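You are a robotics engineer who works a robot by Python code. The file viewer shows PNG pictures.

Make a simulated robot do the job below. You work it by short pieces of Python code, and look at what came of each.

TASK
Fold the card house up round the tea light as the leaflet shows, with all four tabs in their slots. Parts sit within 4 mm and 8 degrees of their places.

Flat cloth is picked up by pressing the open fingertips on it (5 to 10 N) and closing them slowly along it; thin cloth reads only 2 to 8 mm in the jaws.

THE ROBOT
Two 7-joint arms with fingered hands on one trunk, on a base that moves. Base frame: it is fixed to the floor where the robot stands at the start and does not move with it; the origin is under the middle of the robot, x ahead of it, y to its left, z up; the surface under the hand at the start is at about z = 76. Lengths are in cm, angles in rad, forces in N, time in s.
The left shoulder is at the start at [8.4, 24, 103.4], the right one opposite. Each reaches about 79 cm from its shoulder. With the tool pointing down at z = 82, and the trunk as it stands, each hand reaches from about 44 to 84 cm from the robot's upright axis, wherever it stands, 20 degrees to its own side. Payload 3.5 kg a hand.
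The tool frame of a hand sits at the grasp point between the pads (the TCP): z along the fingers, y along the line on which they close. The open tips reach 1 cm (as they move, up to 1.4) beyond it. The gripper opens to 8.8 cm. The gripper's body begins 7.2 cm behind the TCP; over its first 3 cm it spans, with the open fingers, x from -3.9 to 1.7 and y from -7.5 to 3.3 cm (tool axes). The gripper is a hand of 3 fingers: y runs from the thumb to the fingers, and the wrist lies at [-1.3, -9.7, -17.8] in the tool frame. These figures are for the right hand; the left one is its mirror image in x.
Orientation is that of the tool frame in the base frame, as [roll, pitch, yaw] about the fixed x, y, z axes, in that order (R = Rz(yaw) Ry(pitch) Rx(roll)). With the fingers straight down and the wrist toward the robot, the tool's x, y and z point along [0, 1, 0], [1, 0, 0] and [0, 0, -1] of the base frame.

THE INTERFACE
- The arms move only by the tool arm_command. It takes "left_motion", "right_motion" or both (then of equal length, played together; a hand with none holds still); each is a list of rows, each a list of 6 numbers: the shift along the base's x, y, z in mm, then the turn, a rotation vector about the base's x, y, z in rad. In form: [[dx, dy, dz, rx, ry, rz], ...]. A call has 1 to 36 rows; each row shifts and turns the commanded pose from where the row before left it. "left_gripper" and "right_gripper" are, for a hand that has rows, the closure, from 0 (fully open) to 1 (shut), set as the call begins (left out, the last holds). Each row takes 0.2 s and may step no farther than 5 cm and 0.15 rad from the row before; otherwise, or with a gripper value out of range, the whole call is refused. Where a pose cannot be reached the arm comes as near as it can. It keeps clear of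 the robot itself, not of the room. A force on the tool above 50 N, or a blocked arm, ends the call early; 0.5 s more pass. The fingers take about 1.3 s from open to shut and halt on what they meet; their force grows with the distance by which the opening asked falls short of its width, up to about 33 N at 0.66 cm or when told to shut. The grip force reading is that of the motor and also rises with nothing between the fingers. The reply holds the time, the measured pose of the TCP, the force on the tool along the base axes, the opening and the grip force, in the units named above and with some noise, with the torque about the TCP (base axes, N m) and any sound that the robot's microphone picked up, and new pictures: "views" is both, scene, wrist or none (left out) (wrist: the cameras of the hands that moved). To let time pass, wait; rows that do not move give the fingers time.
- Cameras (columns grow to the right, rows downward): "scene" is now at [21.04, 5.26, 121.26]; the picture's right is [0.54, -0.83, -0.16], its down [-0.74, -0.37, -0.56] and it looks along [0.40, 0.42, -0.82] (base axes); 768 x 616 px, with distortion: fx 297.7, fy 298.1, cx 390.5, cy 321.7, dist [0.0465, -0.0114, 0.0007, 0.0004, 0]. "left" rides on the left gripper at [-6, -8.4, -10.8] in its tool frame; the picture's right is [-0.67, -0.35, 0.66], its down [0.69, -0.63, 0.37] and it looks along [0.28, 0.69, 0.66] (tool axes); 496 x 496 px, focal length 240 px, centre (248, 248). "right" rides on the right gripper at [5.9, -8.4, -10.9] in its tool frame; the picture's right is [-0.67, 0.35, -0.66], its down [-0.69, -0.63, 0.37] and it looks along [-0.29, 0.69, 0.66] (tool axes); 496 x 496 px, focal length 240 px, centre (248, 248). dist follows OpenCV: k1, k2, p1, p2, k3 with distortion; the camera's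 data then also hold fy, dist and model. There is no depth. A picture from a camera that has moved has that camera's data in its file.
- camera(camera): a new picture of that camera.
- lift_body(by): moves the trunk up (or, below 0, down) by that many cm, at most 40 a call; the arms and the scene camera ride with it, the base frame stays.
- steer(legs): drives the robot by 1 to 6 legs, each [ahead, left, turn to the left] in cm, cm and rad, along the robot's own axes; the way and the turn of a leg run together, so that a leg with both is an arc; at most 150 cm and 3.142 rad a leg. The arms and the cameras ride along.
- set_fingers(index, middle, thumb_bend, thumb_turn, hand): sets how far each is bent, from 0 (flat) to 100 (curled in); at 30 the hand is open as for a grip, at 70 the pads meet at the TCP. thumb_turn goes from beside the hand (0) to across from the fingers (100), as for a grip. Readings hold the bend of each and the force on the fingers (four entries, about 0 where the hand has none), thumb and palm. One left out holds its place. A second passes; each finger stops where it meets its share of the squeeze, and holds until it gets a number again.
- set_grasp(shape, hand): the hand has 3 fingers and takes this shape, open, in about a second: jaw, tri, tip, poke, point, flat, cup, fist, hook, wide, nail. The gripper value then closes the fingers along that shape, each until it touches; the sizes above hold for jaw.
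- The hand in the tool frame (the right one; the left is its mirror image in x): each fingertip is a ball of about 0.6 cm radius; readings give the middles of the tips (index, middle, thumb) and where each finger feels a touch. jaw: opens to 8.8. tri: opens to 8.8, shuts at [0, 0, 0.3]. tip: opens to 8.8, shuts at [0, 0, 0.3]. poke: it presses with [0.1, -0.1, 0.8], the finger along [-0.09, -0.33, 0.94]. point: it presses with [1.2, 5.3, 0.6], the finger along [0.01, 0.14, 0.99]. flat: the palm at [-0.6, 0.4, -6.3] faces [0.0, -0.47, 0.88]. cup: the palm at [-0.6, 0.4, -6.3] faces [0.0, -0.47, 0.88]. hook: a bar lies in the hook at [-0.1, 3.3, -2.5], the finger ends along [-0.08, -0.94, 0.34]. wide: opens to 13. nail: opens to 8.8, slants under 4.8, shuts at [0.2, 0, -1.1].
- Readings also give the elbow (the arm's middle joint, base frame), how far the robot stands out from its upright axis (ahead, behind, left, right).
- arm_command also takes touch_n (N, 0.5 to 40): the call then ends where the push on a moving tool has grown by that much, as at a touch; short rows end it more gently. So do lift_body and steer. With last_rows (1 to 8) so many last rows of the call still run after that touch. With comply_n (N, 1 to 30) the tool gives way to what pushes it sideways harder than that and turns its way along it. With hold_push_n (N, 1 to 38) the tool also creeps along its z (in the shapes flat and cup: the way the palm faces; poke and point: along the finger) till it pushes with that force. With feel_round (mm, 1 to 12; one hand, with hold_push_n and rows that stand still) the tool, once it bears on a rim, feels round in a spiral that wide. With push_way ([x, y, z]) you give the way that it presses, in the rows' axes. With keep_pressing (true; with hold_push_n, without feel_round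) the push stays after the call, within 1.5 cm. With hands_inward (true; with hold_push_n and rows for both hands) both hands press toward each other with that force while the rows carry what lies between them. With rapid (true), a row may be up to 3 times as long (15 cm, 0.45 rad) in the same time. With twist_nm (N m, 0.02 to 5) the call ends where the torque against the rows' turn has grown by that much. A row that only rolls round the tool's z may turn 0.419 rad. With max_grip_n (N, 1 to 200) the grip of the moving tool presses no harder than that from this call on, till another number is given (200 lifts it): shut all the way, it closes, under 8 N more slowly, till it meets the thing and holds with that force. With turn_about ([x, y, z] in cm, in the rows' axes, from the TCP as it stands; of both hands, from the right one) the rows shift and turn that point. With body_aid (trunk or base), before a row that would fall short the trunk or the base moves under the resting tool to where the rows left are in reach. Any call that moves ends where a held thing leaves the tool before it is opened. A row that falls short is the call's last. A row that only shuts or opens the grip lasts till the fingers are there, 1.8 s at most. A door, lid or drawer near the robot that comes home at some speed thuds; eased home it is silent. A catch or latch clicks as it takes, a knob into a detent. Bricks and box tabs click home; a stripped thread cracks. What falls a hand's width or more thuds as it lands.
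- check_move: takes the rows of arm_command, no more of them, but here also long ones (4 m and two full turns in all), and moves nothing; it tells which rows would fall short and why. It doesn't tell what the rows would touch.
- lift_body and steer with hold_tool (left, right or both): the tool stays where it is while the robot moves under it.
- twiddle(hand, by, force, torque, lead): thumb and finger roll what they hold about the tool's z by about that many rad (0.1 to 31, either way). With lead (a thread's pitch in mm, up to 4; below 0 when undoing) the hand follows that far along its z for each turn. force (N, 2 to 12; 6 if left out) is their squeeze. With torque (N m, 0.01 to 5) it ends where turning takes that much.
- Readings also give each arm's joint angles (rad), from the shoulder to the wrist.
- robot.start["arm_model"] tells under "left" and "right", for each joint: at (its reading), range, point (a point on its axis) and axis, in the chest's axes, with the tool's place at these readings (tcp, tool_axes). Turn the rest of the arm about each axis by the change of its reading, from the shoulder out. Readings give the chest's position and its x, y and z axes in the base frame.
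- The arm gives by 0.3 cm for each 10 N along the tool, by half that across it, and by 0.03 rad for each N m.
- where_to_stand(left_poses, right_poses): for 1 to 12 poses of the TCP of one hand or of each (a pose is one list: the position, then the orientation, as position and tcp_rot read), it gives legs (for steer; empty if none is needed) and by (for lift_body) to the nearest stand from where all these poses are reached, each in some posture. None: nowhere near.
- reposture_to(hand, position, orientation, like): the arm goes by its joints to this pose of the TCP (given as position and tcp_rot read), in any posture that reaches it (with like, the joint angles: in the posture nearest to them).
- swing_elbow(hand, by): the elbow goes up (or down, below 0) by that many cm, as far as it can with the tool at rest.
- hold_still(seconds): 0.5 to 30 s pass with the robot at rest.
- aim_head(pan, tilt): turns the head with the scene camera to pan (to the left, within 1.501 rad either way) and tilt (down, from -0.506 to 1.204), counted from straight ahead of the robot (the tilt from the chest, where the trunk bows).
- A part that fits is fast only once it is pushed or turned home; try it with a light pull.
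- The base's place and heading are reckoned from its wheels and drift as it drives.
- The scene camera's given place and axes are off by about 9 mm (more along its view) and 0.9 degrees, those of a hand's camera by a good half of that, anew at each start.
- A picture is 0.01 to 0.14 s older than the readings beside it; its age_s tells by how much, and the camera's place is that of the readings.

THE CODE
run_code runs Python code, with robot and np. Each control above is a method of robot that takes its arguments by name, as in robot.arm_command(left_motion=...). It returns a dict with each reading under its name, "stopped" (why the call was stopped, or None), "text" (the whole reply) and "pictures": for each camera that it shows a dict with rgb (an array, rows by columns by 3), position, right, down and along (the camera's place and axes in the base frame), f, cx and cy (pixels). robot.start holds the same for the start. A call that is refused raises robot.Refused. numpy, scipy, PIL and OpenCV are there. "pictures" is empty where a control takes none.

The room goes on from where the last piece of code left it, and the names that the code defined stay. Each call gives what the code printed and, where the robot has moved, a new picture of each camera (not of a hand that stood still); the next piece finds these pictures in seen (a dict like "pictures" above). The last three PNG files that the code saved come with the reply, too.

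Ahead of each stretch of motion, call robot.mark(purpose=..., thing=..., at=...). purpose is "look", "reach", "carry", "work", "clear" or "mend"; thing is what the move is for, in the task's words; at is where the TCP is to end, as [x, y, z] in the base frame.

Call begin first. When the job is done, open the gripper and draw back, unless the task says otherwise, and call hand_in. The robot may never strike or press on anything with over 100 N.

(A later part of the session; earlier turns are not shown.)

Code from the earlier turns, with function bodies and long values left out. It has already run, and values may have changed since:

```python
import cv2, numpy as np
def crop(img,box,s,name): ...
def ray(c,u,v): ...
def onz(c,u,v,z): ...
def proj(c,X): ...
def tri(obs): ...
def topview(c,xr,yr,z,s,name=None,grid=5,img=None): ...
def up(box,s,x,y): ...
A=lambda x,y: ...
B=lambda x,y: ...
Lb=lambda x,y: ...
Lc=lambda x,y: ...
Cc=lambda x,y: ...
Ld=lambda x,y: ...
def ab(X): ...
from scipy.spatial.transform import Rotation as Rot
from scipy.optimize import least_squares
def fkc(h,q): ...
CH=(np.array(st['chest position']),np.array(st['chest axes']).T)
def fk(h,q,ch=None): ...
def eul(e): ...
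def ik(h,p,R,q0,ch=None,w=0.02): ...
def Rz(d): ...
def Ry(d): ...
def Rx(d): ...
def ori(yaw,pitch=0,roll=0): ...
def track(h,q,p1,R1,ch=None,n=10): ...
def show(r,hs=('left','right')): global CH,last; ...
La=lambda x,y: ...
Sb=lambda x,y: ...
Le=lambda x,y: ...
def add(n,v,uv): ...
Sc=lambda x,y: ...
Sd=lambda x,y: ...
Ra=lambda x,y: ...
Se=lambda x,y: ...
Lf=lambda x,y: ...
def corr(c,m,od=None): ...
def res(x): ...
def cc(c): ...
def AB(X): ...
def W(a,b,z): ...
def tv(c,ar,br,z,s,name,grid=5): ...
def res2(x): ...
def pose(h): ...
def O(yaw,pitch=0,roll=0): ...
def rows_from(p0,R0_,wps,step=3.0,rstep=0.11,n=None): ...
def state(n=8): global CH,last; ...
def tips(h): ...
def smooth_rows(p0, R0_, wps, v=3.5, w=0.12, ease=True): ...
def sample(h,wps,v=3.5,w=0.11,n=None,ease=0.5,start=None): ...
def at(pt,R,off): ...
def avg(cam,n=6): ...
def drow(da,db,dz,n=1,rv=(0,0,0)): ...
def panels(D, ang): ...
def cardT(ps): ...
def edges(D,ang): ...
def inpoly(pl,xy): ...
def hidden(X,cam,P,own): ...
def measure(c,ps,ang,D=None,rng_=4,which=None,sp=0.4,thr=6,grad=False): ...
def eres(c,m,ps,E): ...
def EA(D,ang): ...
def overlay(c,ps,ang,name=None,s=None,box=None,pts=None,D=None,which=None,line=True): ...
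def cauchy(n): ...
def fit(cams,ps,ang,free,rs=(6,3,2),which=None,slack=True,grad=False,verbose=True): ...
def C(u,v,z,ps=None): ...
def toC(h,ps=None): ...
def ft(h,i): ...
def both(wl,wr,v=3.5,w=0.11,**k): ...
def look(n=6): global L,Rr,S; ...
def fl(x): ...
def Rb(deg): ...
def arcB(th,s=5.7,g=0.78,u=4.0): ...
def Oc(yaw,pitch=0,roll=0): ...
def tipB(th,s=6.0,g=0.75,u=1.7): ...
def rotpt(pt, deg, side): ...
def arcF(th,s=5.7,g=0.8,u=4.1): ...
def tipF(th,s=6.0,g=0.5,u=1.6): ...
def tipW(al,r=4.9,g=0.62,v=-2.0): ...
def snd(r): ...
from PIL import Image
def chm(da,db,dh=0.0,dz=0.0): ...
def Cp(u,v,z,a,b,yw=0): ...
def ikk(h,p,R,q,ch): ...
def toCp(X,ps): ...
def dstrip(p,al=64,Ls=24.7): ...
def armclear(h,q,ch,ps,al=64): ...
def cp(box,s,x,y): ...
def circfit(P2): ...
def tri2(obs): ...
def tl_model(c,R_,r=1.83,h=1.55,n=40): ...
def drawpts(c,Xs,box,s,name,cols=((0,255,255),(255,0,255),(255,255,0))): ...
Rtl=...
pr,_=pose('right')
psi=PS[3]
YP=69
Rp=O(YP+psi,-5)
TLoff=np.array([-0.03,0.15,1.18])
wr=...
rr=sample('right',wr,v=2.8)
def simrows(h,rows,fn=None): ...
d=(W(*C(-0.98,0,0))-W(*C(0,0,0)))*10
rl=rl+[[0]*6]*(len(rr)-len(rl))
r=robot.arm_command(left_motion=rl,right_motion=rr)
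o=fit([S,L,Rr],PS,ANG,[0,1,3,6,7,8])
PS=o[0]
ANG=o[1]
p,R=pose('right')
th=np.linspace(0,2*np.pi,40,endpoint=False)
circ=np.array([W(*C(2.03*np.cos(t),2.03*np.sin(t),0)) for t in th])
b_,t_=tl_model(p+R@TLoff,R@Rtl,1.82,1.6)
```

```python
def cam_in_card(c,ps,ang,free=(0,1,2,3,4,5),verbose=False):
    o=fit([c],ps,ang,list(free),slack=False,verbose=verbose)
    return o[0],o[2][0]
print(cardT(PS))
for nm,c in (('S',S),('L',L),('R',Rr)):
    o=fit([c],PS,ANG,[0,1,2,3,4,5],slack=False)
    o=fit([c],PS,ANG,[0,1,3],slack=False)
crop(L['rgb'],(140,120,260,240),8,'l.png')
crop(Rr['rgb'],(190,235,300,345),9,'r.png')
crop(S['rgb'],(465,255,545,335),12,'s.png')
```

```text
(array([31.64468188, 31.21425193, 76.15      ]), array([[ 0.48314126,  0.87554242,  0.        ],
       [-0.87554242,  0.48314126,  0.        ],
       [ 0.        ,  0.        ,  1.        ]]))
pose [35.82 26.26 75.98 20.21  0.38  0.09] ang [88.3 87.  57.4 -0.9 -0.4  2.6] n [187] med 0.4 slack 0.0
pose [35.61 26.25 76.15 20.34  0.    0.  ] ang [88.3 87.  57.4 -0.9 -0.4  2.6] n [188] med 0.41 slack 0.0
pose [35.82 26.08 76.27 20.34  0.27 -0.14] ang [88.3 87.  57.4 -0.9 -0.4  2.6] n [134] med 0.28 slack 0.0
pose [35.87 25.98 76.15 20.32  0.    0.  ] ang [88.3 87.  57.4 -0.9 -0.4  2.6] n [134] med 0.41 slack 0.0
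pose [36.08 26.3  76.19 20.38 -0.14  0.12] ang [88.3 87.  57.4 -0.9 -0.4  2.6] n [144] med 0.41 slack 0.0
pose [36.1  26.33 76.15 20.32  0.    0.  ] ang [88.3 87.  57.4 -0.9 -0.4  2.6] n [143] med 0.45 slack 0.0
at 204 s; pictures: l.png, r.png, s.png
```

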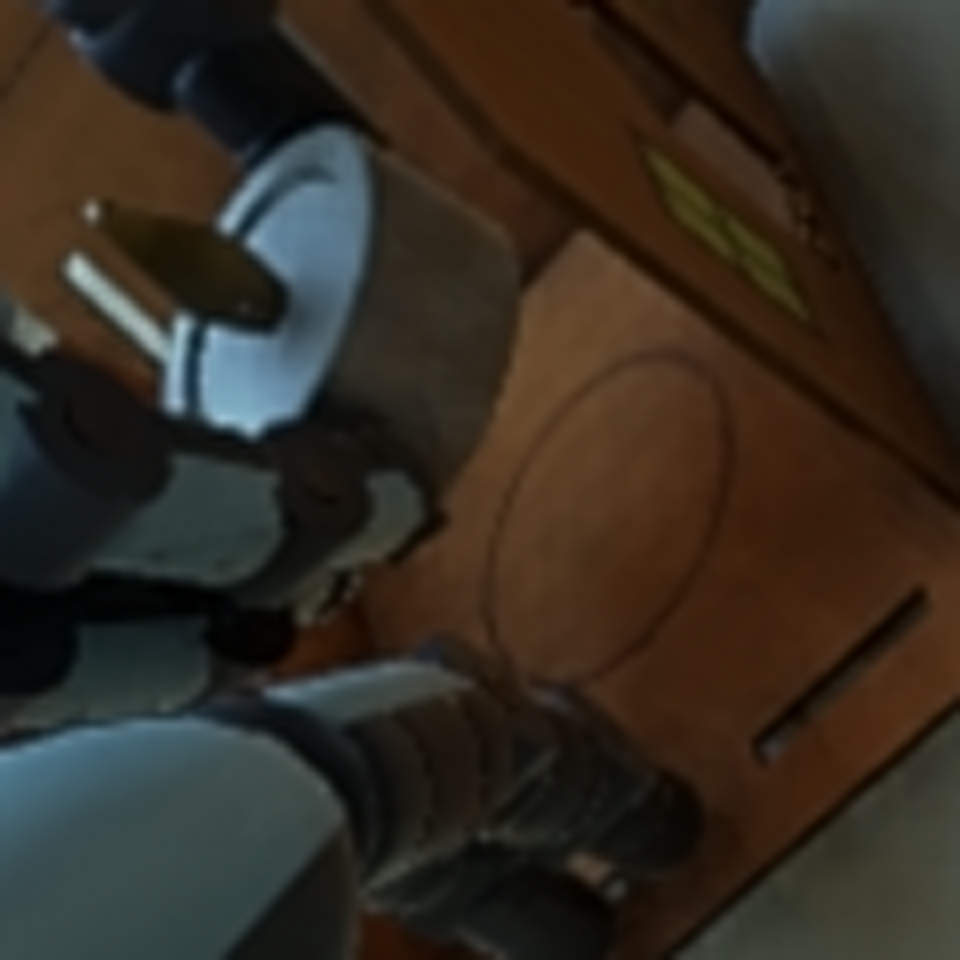

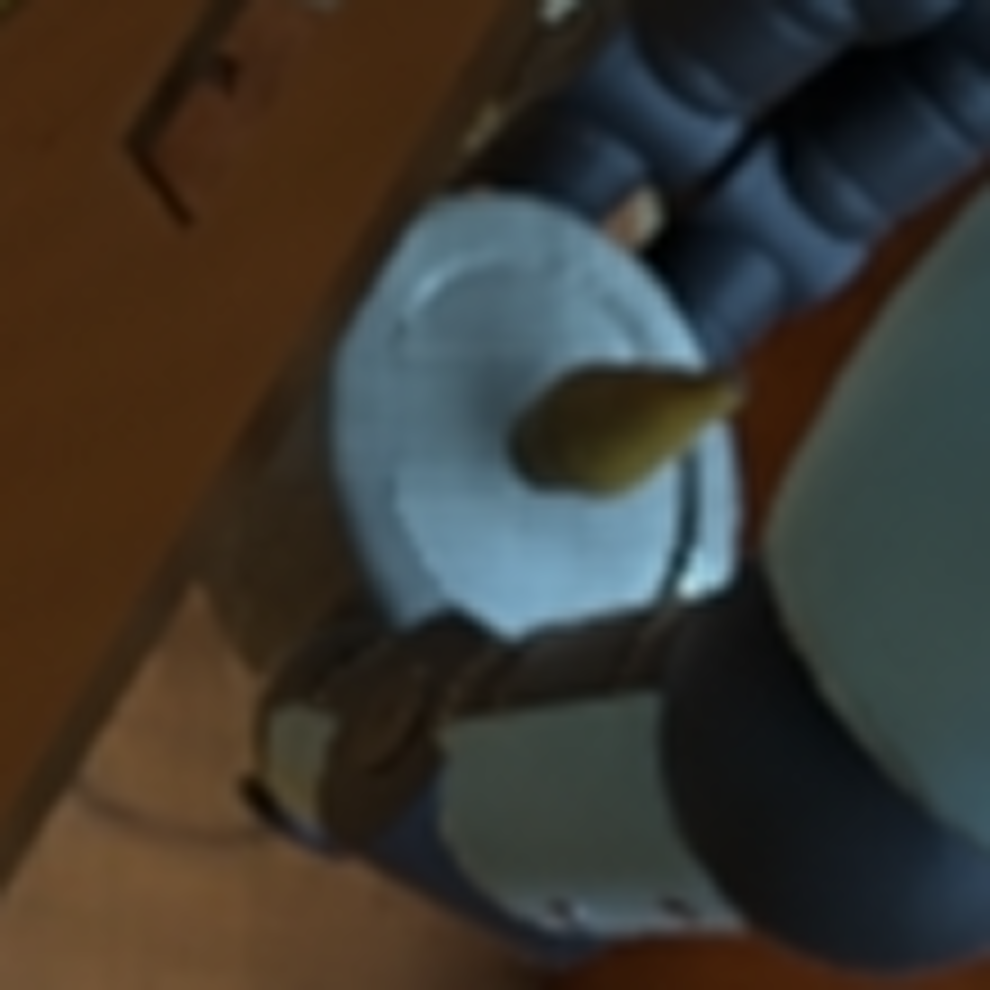

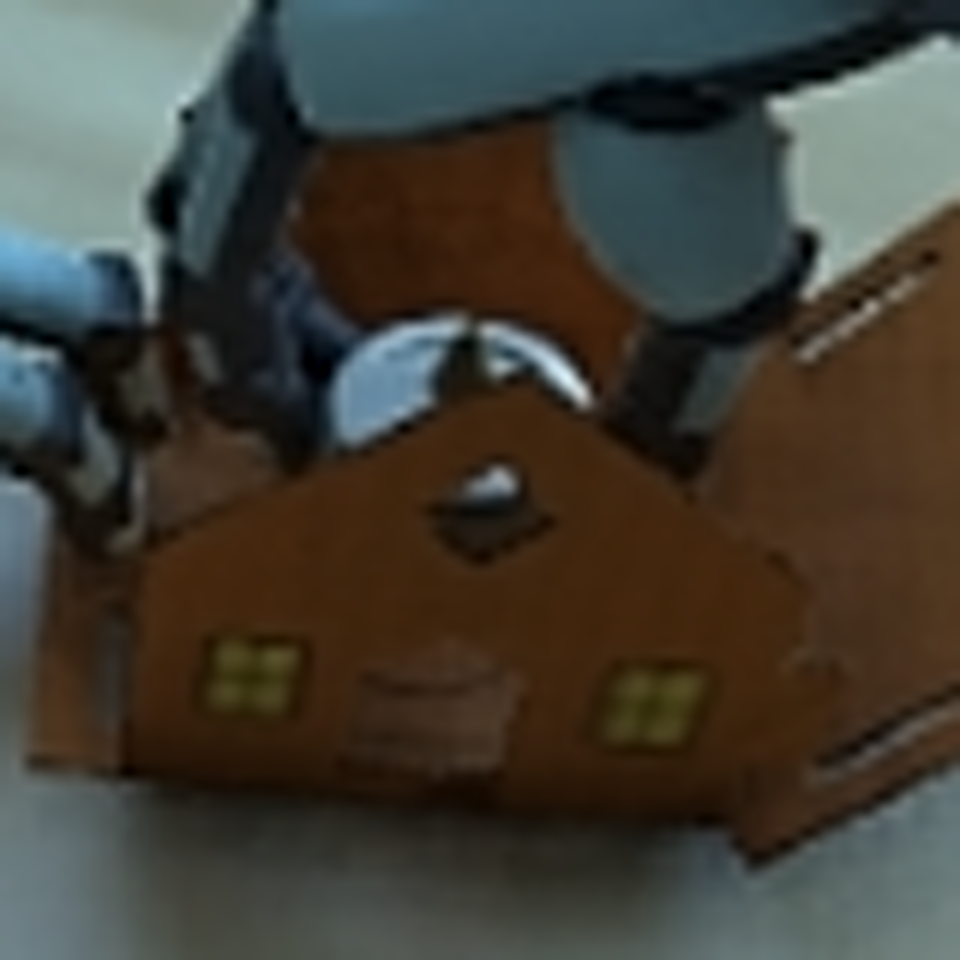

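```python
def cardcam(c,ps,ang,free=(0,1,2,3,4,5)):
    o=fit([c],ps,ang,list(free),slack=False,verbose=False)
    t,Rm=cardT(o[0]); cc_=dict(c)
    cc_['position']=Rm.T@(c['position']-t)
    for k in ('right','down','along'): cc_[k]=Rm.T@c[k]
    return cc_
Sc_,Lc_,Rc_=[cardcam(c,PS,ANG) for c in (S,L,Rr)]
bl=(140,120); br=(190,235); bs=(465,255)
X,e=tri2([(Lc_,cp(bl,8,95,212)),(Rc_,cp(br,9,727,388)),(Sc_,cp(bs,12,468,322))]); print('flame tip',np.round(X,2),e)
X,e=tri2([(Lc_,cp(bl,8,95,212)),(Rc_,cp(br,9,727,388))]); print('flame tip LR',np.round(X,2),e)
circL=[cp(bl,8,*p) for p in [(660,350),(720,385),(735,460),(712,550),(660,630),(600,678),(492,630),(492,540),(540,430),(600,372)]]
print('circle in L',circfit(np.array([onz(Lc_,*p,0.0)[:2] for p in circL])))
obs_={'Ltop':(Lc_,[cp(bl,8,*p) for p in [(335,124),(372,165),(368,260),(340,345),(308,405),(163,400),(172,320),(217,225),(270,160)]],1.6),
'Lbot':(Lc_,[cp(bl,8,*p) for p in [(518,265),(518,330),(495,405),(462,470)]],0),
'Rtop':(Rc_,[cp(br,9,*p) for p in [(490,190),(560,205),(640,265),(700,350),(738,480),(742,560),(335,380),(337,480),(375,580)]],1.6),
'Rbot':(Rc_,[cp(br,9,*p) for p in [(205,590),(250,665)]],0),
'Stop':(Sc_,[cp(bs,12,*p) for p in [(332,410),(360,355),(420,320),(510,322),(570,360),(595,400)]],1.6)}
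def rs(x):
    out=[]
    for k,(c,pts,h) in obs_.items():
        for p in pts: out.append(np.linalg.norm(onz(c,*p,x[2]+h)[:2]-x[:2])-1.82)
    return out
s_=least_squares(rs,[0,0,3.0]); print('base centre',np.round(s_.x,2),'rms',np.round(np.std(s_.fun),3)); print(np.round(s_.fun,2))
```

```text
flame tip [-0.11 -0.04  6.3 ] [array([-0.5,  0.3]), array([ 0.3, -0.4]), array([0.2, 0.4])]
flame tip LR [-0.09 -0.06  6.28] [array([-0.2,  0. ]), array([-0.2, -0. ])]
circle in L (array([0.10772669, 0.06240718]), np.float64(2.0867589620458005))
base centre [-0.02 -0.09  2.97] rms 0.075
[ 0.05 -0.04 -0.03  0.04  0.09 -0.11  0.08  0.1   0.06  0.07  0.08  0.07
  0.1   0.03  0.02 -0.02 -0.03 -0.02  0.03 -0.12 -0.12 -0.14 -0.02 -0.05
 -0.08 -0.16 -0.05  0.04  0.02  0.06]
at 204 s; pictures: none, as the robot has not moved
```

```python
d=(W(*C(0.1,0.09,0))-W(*C(0,0,0)))*10
rows=[[float(d[0]/2),float(d[1]/2),-5,0,0,0],[float(d[0]/2),float(d[1]/2),-5,0,0,0],[0,0,-5,0,0,0],[0,0,-5,0,0,0],[0,0,-4,0,0,0],[0,0,-3,0,0,0],[0,0,-2,0,0,0],[0,0,-1.5,0,0,0],[0,0,-1,0,0,0]]
r=robot.arm_command(right_motion=rows,touch_n=2.5); show(r)
look()
Sc_,Lc_,Rc_=[cardcam(c,PS,ANG) for c in (S,L,Rr)]
p,R=pose('right'); print(toCp(p+R@TLoff,PS))
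circ0=np.c_[2.05*np.cos(th),2.05*np.sin(th),0*th]
b_,t_=tl_model(np.zeros(3),np.eye(3),1.82,1.6)
drawpts(Lc_,[b_,t_,circ0],(165,130,265,230),10,'l.png')
drawpts(Rc_,[b_,t_,circ0],(190,235,300,345),9,'r.png')
```

```text
t 206.1 stopped stopped in row 9 (right hand): the force on the tool changed by as much as was asked (hand on the other arm); the commanded pose now lies on the row's line, as far along as the tool got
left [25.57, 41.33, 76.51] [-3.02, -0.065, 0.688] F [-0.8, -0.5, 2.7] T [-0.12, -0.11, -0.02] open 12.89 bend [12.0, 15.0, 0.0, 100.0] ff [0.0, 2.2, 0.0, 0.1, 0.0, 0.0] 
   q [0.855, 1.136, -0.56, 1.897, 1.71, -1.374, 0.113] elb [-4.2, 61.58, 93.16]
right [31.65, 31.14, 77.27] [-3.055, 0.002, -3.01] F [-0.3, -0.8, 1.1] T [0.05, -0.01, 0.0] open 2.89 bend [58.0, 58.0, 56.0, 100.0] ff [4.3, 3.7, 0.0, 0.0, 7.8, 0.1] 
   q [1.484, 0.136, -0.777, 0.949, 1.689, -1.513, -0.223] elb [17.61, -0.75, 93.67]
[ 0.03523396  0.01618945 -0.06848907]
at 206 s; pictures: scene, right, l.png, r.png
```

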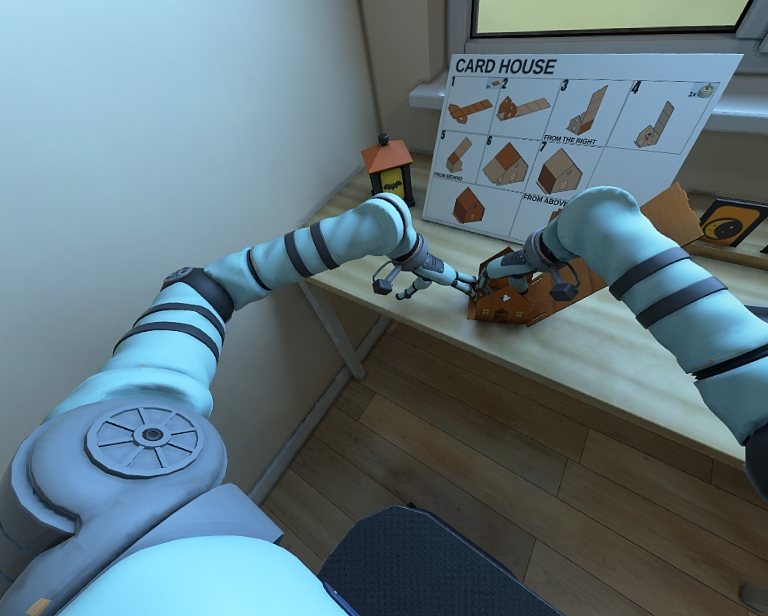

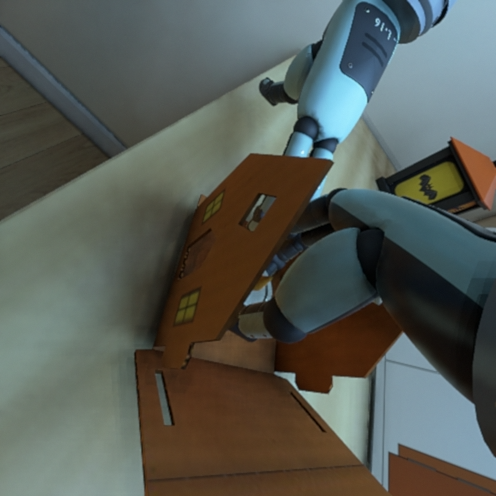

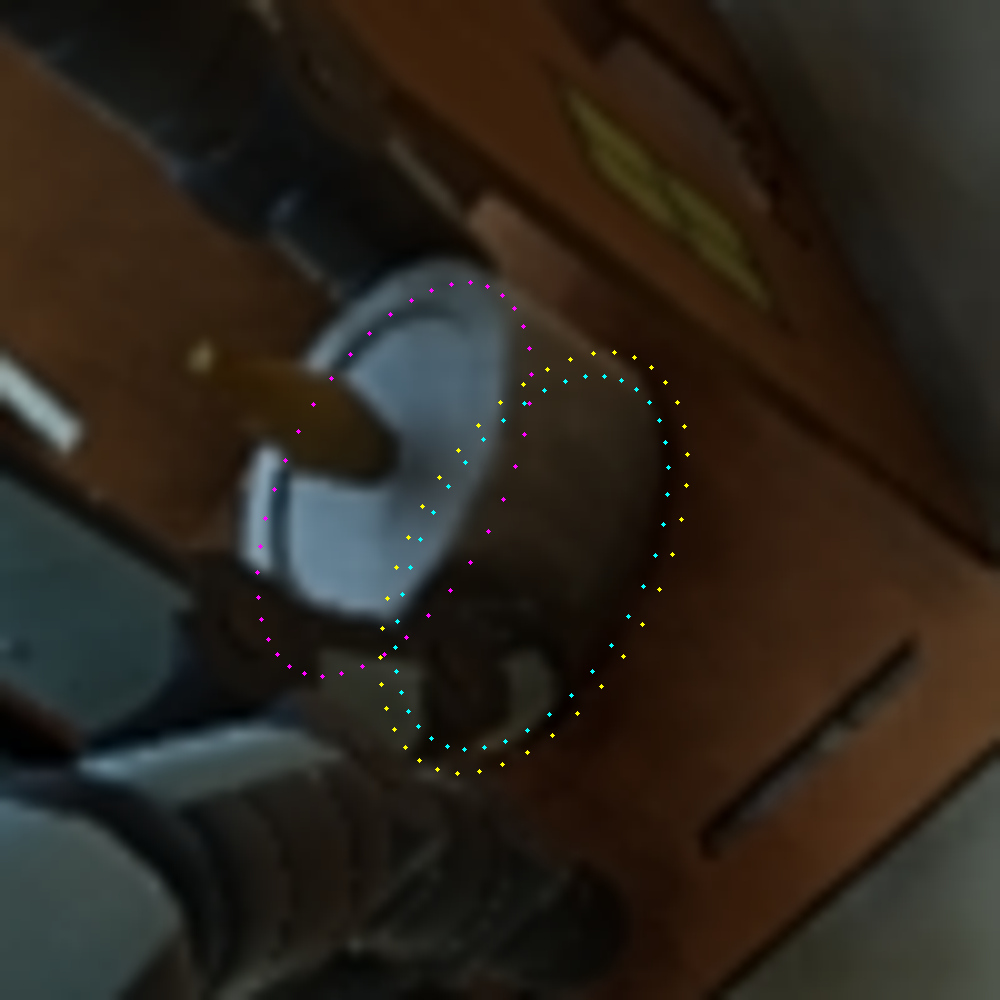

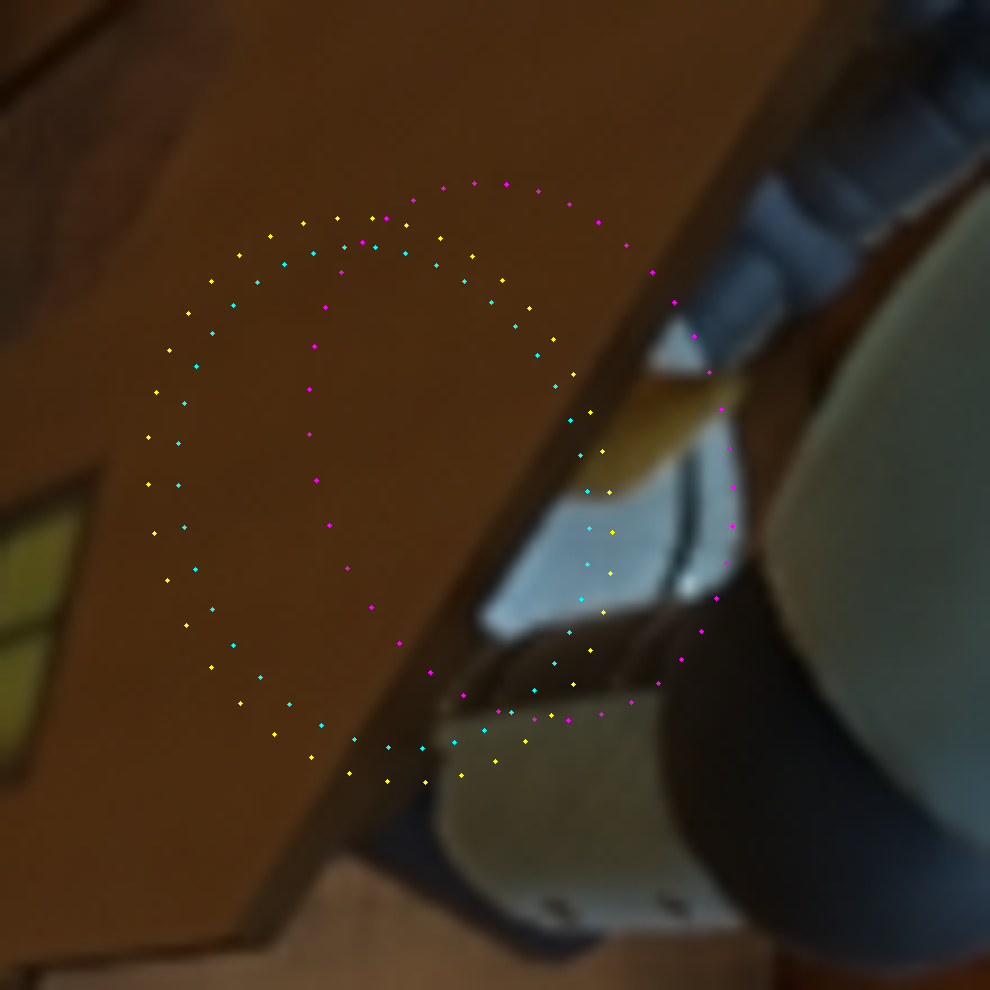

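```python
look(12)
def enh(c,box,s,name,g=0.55,gain=1.0):
    im=np.array(Image.fromarray(c['rgb']).crop(box).resize((int((box[2]-box[0])*s),int((box[3]-box[1])*s)),Image.BICUBIC)).astype(float)
    lo,hi=np.percentile(im,0.5),np.percentile(im,97)
    im=np.clip((im-lo)/(hi-lo)*gain,0,1)**g*255
    Image.fromarray(im.astype(np.uint8)).save(name)
enh(L,(120,110,280,270),6,'l.png',0.7)
enh(S,(440,240,560,335),9,'s.png',0.7)
print(toC('left'),toC('right')); print(last['text'][:900])
```

```text
[[ -4.61   0.22   0.66]
 [ -4.89   1.77   0.64]
 [-18.52  -1.8    2.51]] [[-1.97 -0.12  0.67]
 [-1.37  1.3   0.74]
 [ 2.04 -0.95  1.13]]
t: 206.1
left_position: [25.57, 41.33, 76.51]
left_tcp_rot: [-3.02, -0.065, 0.688]
left_wrist_force: [-0.8, -0.5, 2.7]
left_torque: [-0.12, -0.11, -0.02]
left_opening: 12.89
left_grasp_force: 0.0
left_shape: wide
left_bend: [12.0, 15.0, 0.0, 100.0]
left_finger forces: [0.0, 2.2, 0.0, 0.1, 0.0, 0.0]
left_fingertips: [[-0.65, 7.09, -1.21], [0.92, 7.11, -1.09], [0.02, -7.08, -1.3]]
left_touch: [-, [0.62, 7.56, -0.54], -]
left_joint angles: [0.855, 1.136, -0.56, 1.897, 1.71, -1.374, 0.113]
left_elbow: [-4.2, 61.58, 93.16]
right_position: [31.65, 31.14, 77.27]
right_tcp_rot: [-3.055, 0.002, -3.01]
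right_wrist_force: [-0.3, -0.8, 1.1]
right_torque: [0.05, -0.01, 0.0]
right_opening: 2.89
right_grasp_force: 8.5
right_shape: tri
right_bend: [58.0, 58.0, 56.0, 100.0]
right_finger forces: [4.3, 3.7, 0.0, 0.0, 7.8, 0.1]
right_fingertips: [[0.83, 1.9, 0.29], [-0.72, 1.85, 0.22], [0.14, -2.17, 0.18]]
at 206 s; pictures: l.png, s.png
```

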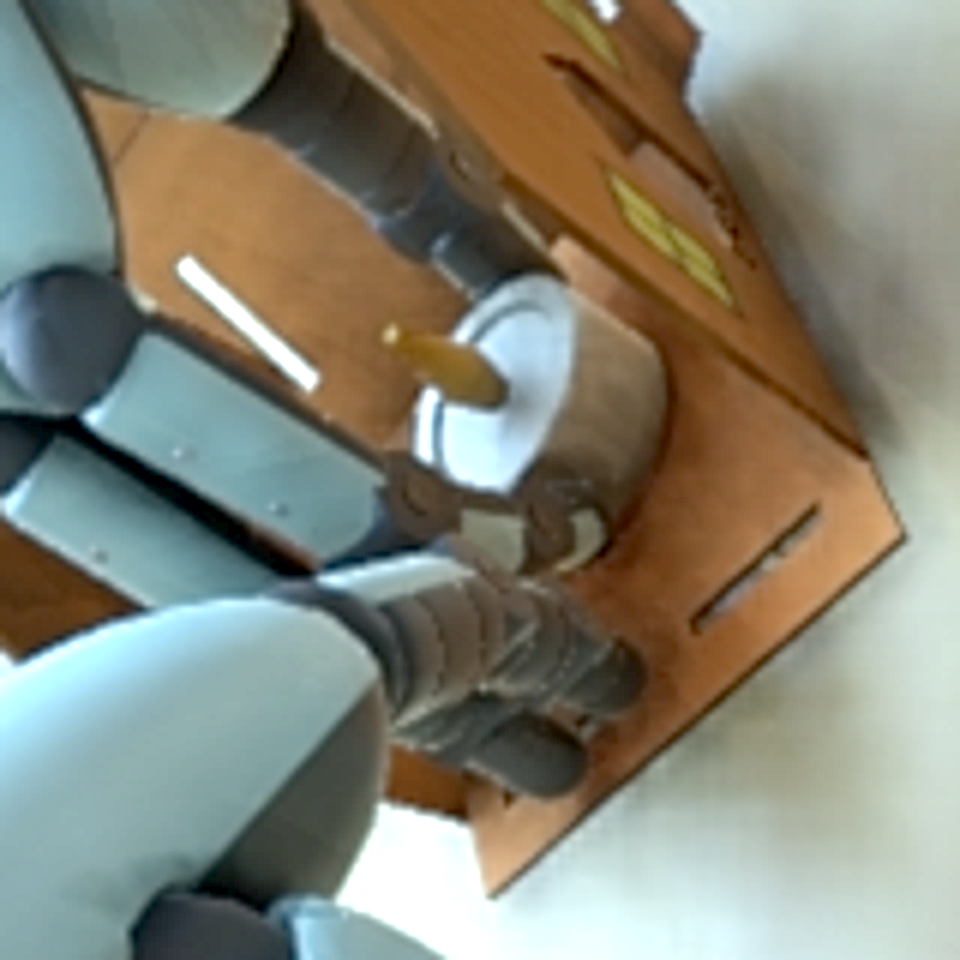

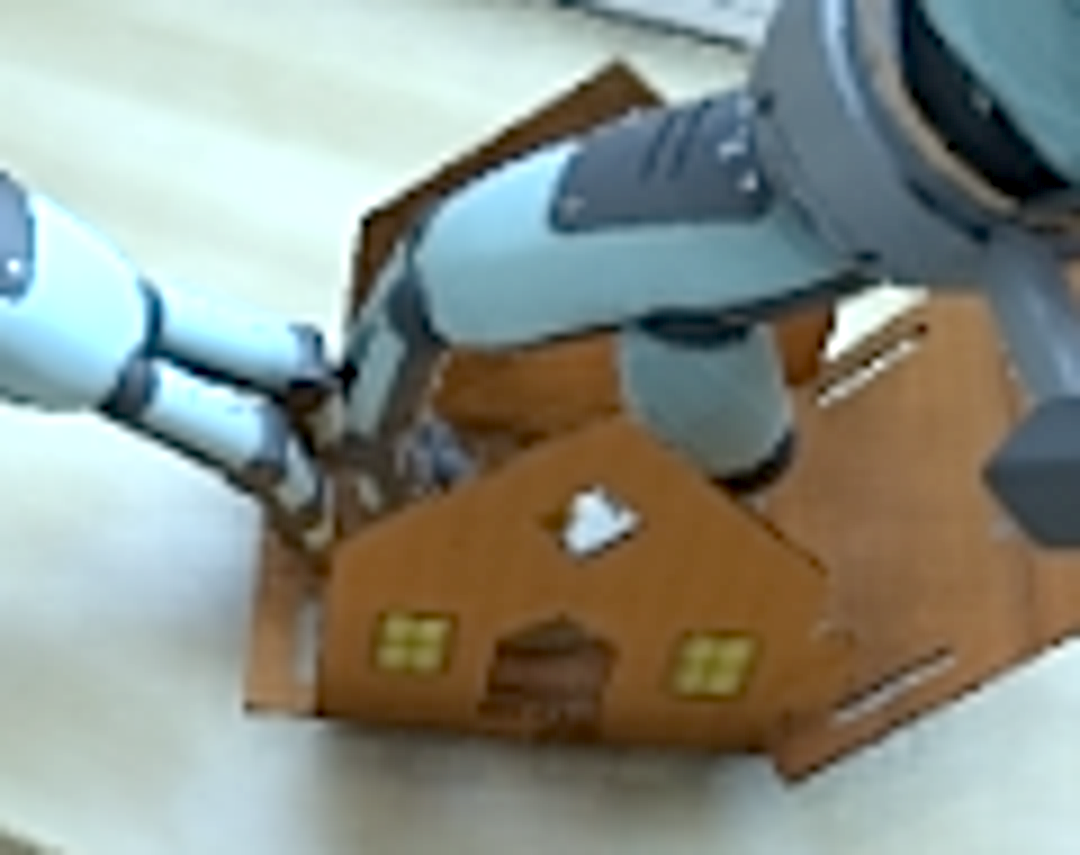

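```python
z0=last['right_position'][2]
r=robot.arm_command(right_motion=[[0]*6]*4,hold_push_n=3,push_way=[0,0,-1]); show(r)
print(r['right_position'][2]-z0, r.get('right_mean force'))
pl,Rl=pose('left'); offl=np.array(ft('left',1)); cl=toC('left')[1]; print(cl)
vax=W(*C(0,1,0))-W(*C(0,0,0))
Rl2=Rot.from_rotvec(-np.radians(4.5)*vax).as_matrix()@Rl
tg=at(C(cl[0]-0.15,cl[1],cl[2]-0.1),Rl2,offl)
print('wrist before/after',toCp(pl+Rl@np.array([1.3,-9.7,-17.8]),PS),toCp(tg[0]+Rl2@np.array([1.3,-9.7,-17.8]),PS),'thumb',toCp(tg[0]+Rl2@np.array(ft('left',2)),PS))
```

```text
t 207.2 stopped None
left [25.56, 41.35, 76.49] [-3.016, -0.065, 0.689] F [0.2, 0.2, 0.8] T [-0.04, -0.07, -0.01] open 12.94 bend [12.0, 15.0, 0.0, 100.0] ff [0.0, 1.1, 0.0, 0.0, 0.0, 0.0] 
   q [0.859, 1.134, -0.562, 1.895, 1.71, -1.379, 0.117] elb [-3.93, 61.48, 93.35]
right [31.67, 31.12, 77.24] [-3.055, 0.002, -3.01] F [-0.9, -1.4, 2.6] T [0.07, 0.02, -0.03] open 2.84 bend [58.0, 58.0, 56.0, 100.0] ff [4.2, 3.7, 0.0, 0.1, 8.2, 0.0] 
   q [1.482, 0.136, -0.777, 0.948, 1.689, -1.513, -0.227] elb [17.61, -0.75, 93.67]
-0.030000000000001137 [-0.07, -0.03, 2.14]
[-4.92  1.72  0.57]
wrist before/after [-19.09520721  -1.71870811  19.25943017] [-20.66451774  -1.71769119  17.9909559 ] thumb [-18.79349419  -1.80925644   1.34031968]
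at 207 s; pictures: scene
```

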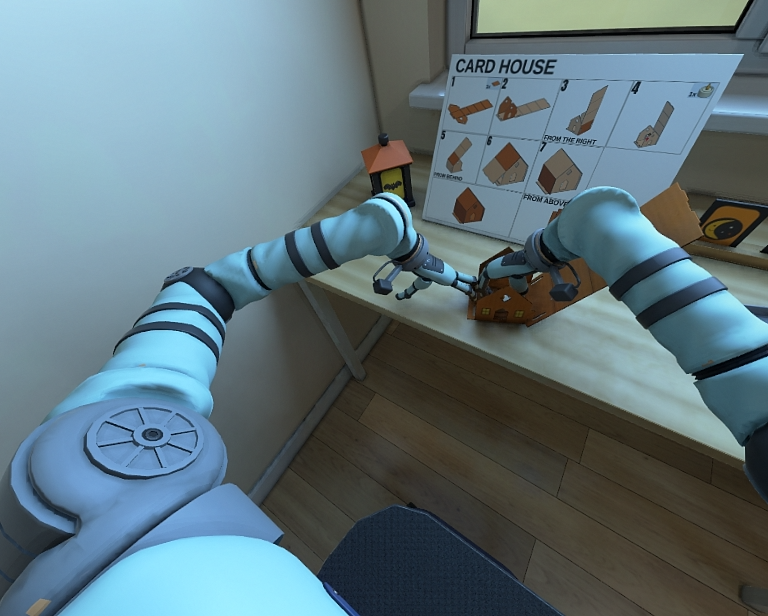

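```python
rl=sample('left',[tg],n=3)+[[0]*6]*2
robot.mark(purpose='work',thing='card floor',at=[float(x) for x in tg[0]])
r=robot.arm_command(left_motion=rl,hold_push_n=5,push_way=[0,0,-1],keep_pressing=True); show(r); print(toC('left'))
robot.mark(purpose='clear',thing='tea light',at=[float(x) for x in pose('right')[0]+np.array([0,0,3])])
r=robot.arm_command(right_motion=[[0,0,0.5,0,0,0],[0]*6],right_gripper=0.54); show(r); print(toC('right'), r['right_fingertips'])
look(); enh(L,(120,110,280,270),6,'l.png',0.7)
```

```text
t 208.3 stopped None
left [25.42, 41.41, 75.88] [-3.097, -0.052, 0.693] F [-1.9, 0.2, 2.9] T [-0.12, -0.13, 0.01] open 12.95 bend [12.0, 15.0, 0.0, 100.0] ff [0.0, 2.4, 0.1, 0.0, 0.0, 0.0] 
   q [0.778, 1.133, -0.504, 1.894, 1.705, -1.281, 0.026] elb [-5.63, 61.99, 92.27]
right [31.66, 31.14, 77.23] [-3.055, 0.002, -3.01] F [-0.1, 0.5, 2.3] T [0.05, 0.03, -0.02] open 2.84 bend [58.0, 58.0, 56.0, 100.0] ff [4.3, 3.8, 0.1, 0.1, 8.2, 0.0] 
   q [1.482, 0.136, -0.777, 0.946, 1.688, -1.511, -0.227] elb [17.61, -0.75, 93.67]
[[ -4.79   0.13   0.59]
 [ -5.08   1.62   0.53]
 [-18.81  -1.9    1.34]]
t 210.0 stopped None
left [25.33, 41.54, 75.91] [-3.105, -0.053, 0.694] F [-0.9, 0.5, 3.9] T [-0.2, -0.22, 0.0] open 12.95 bend [12.0, 15.0, 0.0, 100.0] ff [0.1, 3.9, 0.0, 0.0, 0.0, 0.0] 
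   q [0.771, 1.131, -0.501, 1.89, 1.703, -1.272, 0.017] elb [-5.69, 62.04, 92.08]
right [31.66, 31.13, 77.28] [-3.057, 0.0, -3.013] F [1.3, -1.1, 4.0] T [0.1, 0.03, 0.01] open 4.11 bend [51.0, 51.0, 51.0, 100.0] ff [3.3, 0.6, 0.1, 0.0, 0.1, 0.1] 
   q [1.482, 0.136, -0.775, 0.944, 1.689, -1.511, -0.229] elb [17.61, -0.75, 93.67]
[[-2.66  0.17  0.62]
 [-2.15  1.56  0.58]
 [ 2.68 -0.98  1.1 ]] [[0.82, 2.66, 0.29], [-0.66, 2.7, 0.32], [-0.07, -2.75, 0.26]]
at 210 s; pictures: scene, right, left, l.png
```

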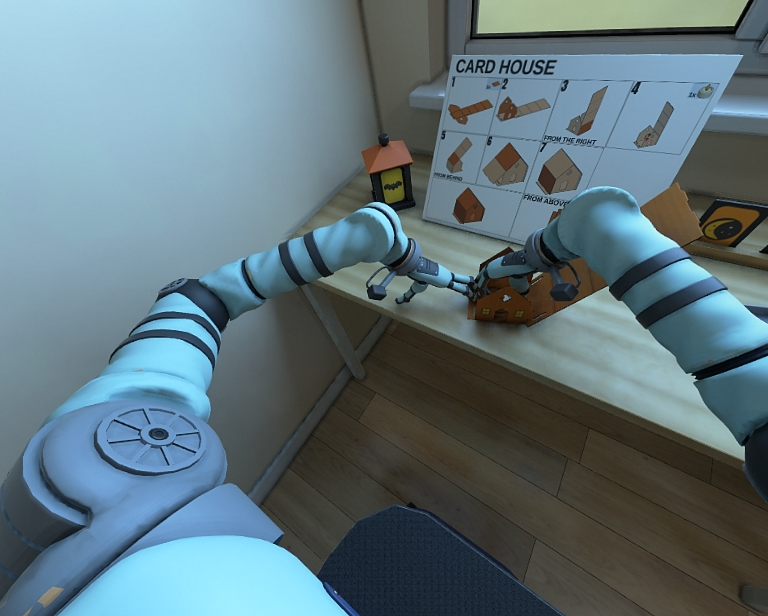

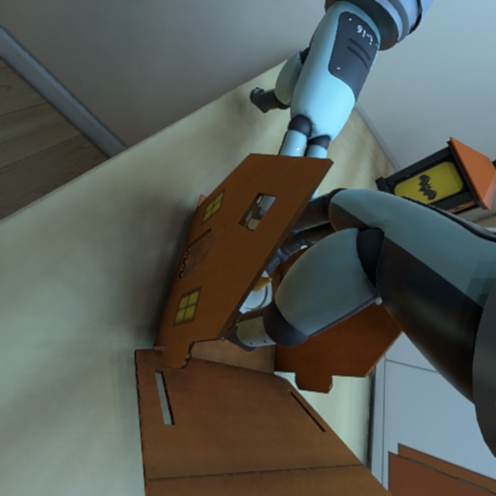

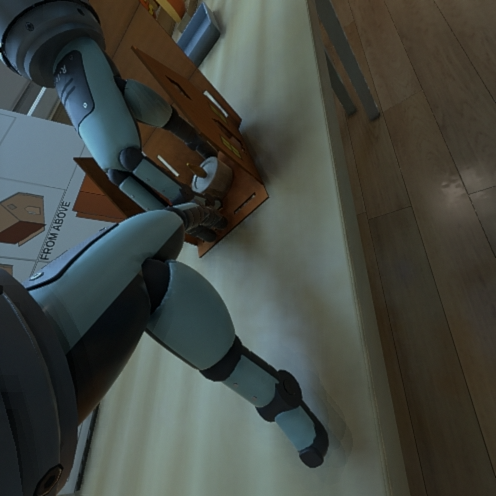

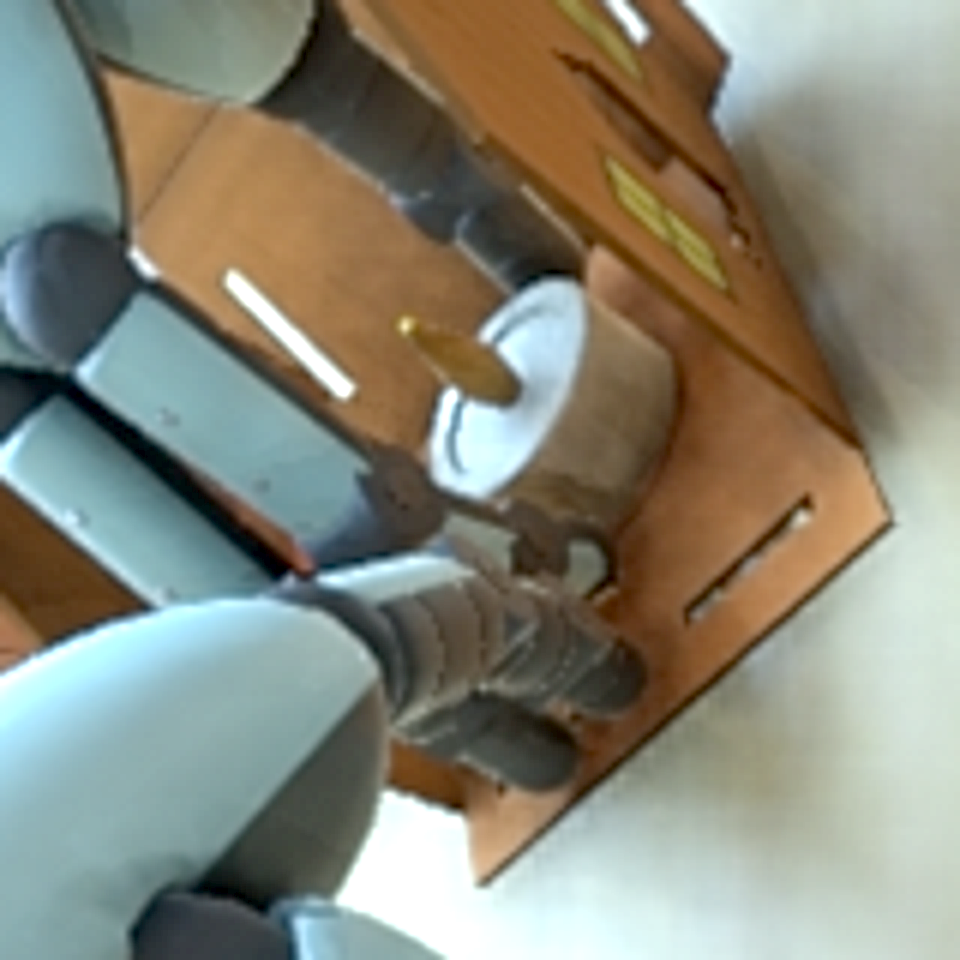

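```python
p,R=pose('right'); c0=toCp(p,PS); print(c0)
wr=[(W(*C(c0[0],c0[1],3.0)),Rp),(W(*C(c0[0]+0.3,c0[1],6.0)),Rp),(W(*C(2.2,-0.3,9.8)),O(YP+psi,-3))]
rr=sample('right',wr,v=1.5); print(len(rr), np.round(rr,1)[:,:3].T)
robot.mark(purpose='clear',thing='tea light',at=[float(x) for x in wr[-1][0]])
r=robot.arm_command(right_motion=rr); show(r)
look(10)
o=fit([S,L,Rr],PS,ANG,[0,1,3,6,7,8]); PS=o[0]; ANG=o[1]
Sc_,Lc_,Rc_=[cardcam(c,PS,ANG) for c in (S,L,Rr)]
enh(L,(160,130,280,250),8,'l.png',0.7)
enh(Rr,(110,230,270,390),6,'r.png',0.7)
```

```text
[ 0.08116695 -0.02729392  1.13      ]
8 [[ 0.   0.   0.6  0.7  1.8  2.   1.6  1.2]
 [ 0.   0.  -1.1 -1.2 -4.7 -5.3 -4.4 -3.1]
 [ 7.6 10.8 12.9 14.  13.  11.7  9.8  6.9]]
t 212.1 stopped None
left [25.38, 41.51, 75.9] [-3.107, -0.053, 0.694] F [-0.6, 0.4, 5.5] T [-0.29, -0.3, -0.01] open 12.94 bend [12.0, 15.0, 0.0, 100.0] ff [0.0, 5.6, 0.0, 0.1, 0.0, 0.0] 
   q [0.771, 1.131, -0.501, 1.89, 1.702, -1.271, 0.017] elb [-5.69, 62.04, 92.08]
right [32.58, 29.19, 86.06] [-3.085, -0.004, -3.004] F [0.2, 0.4, 0.1] T [-0.01, 0.0, -0.04] open 4.04 bend [51.0, 52.0, 51.0, 100.0] ff [0.0, 0.0, 0.0, 0.0, 0.1, 0.1] 
   q [1.576, 0.241, -0.71, 1.059, 1.855, -1.682, -0.091] elb [19.68, -2.68, 97.2]
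pose [35.91 26.12 76.15 20.32  0.    0.  ] ang [88.1 87.8 57.8 -0.9 -0.4  2.6] n [239, 192, 175] med 0.41 slack 0.2
at 212 s; pictures: scene, right, l.png, r.png
```

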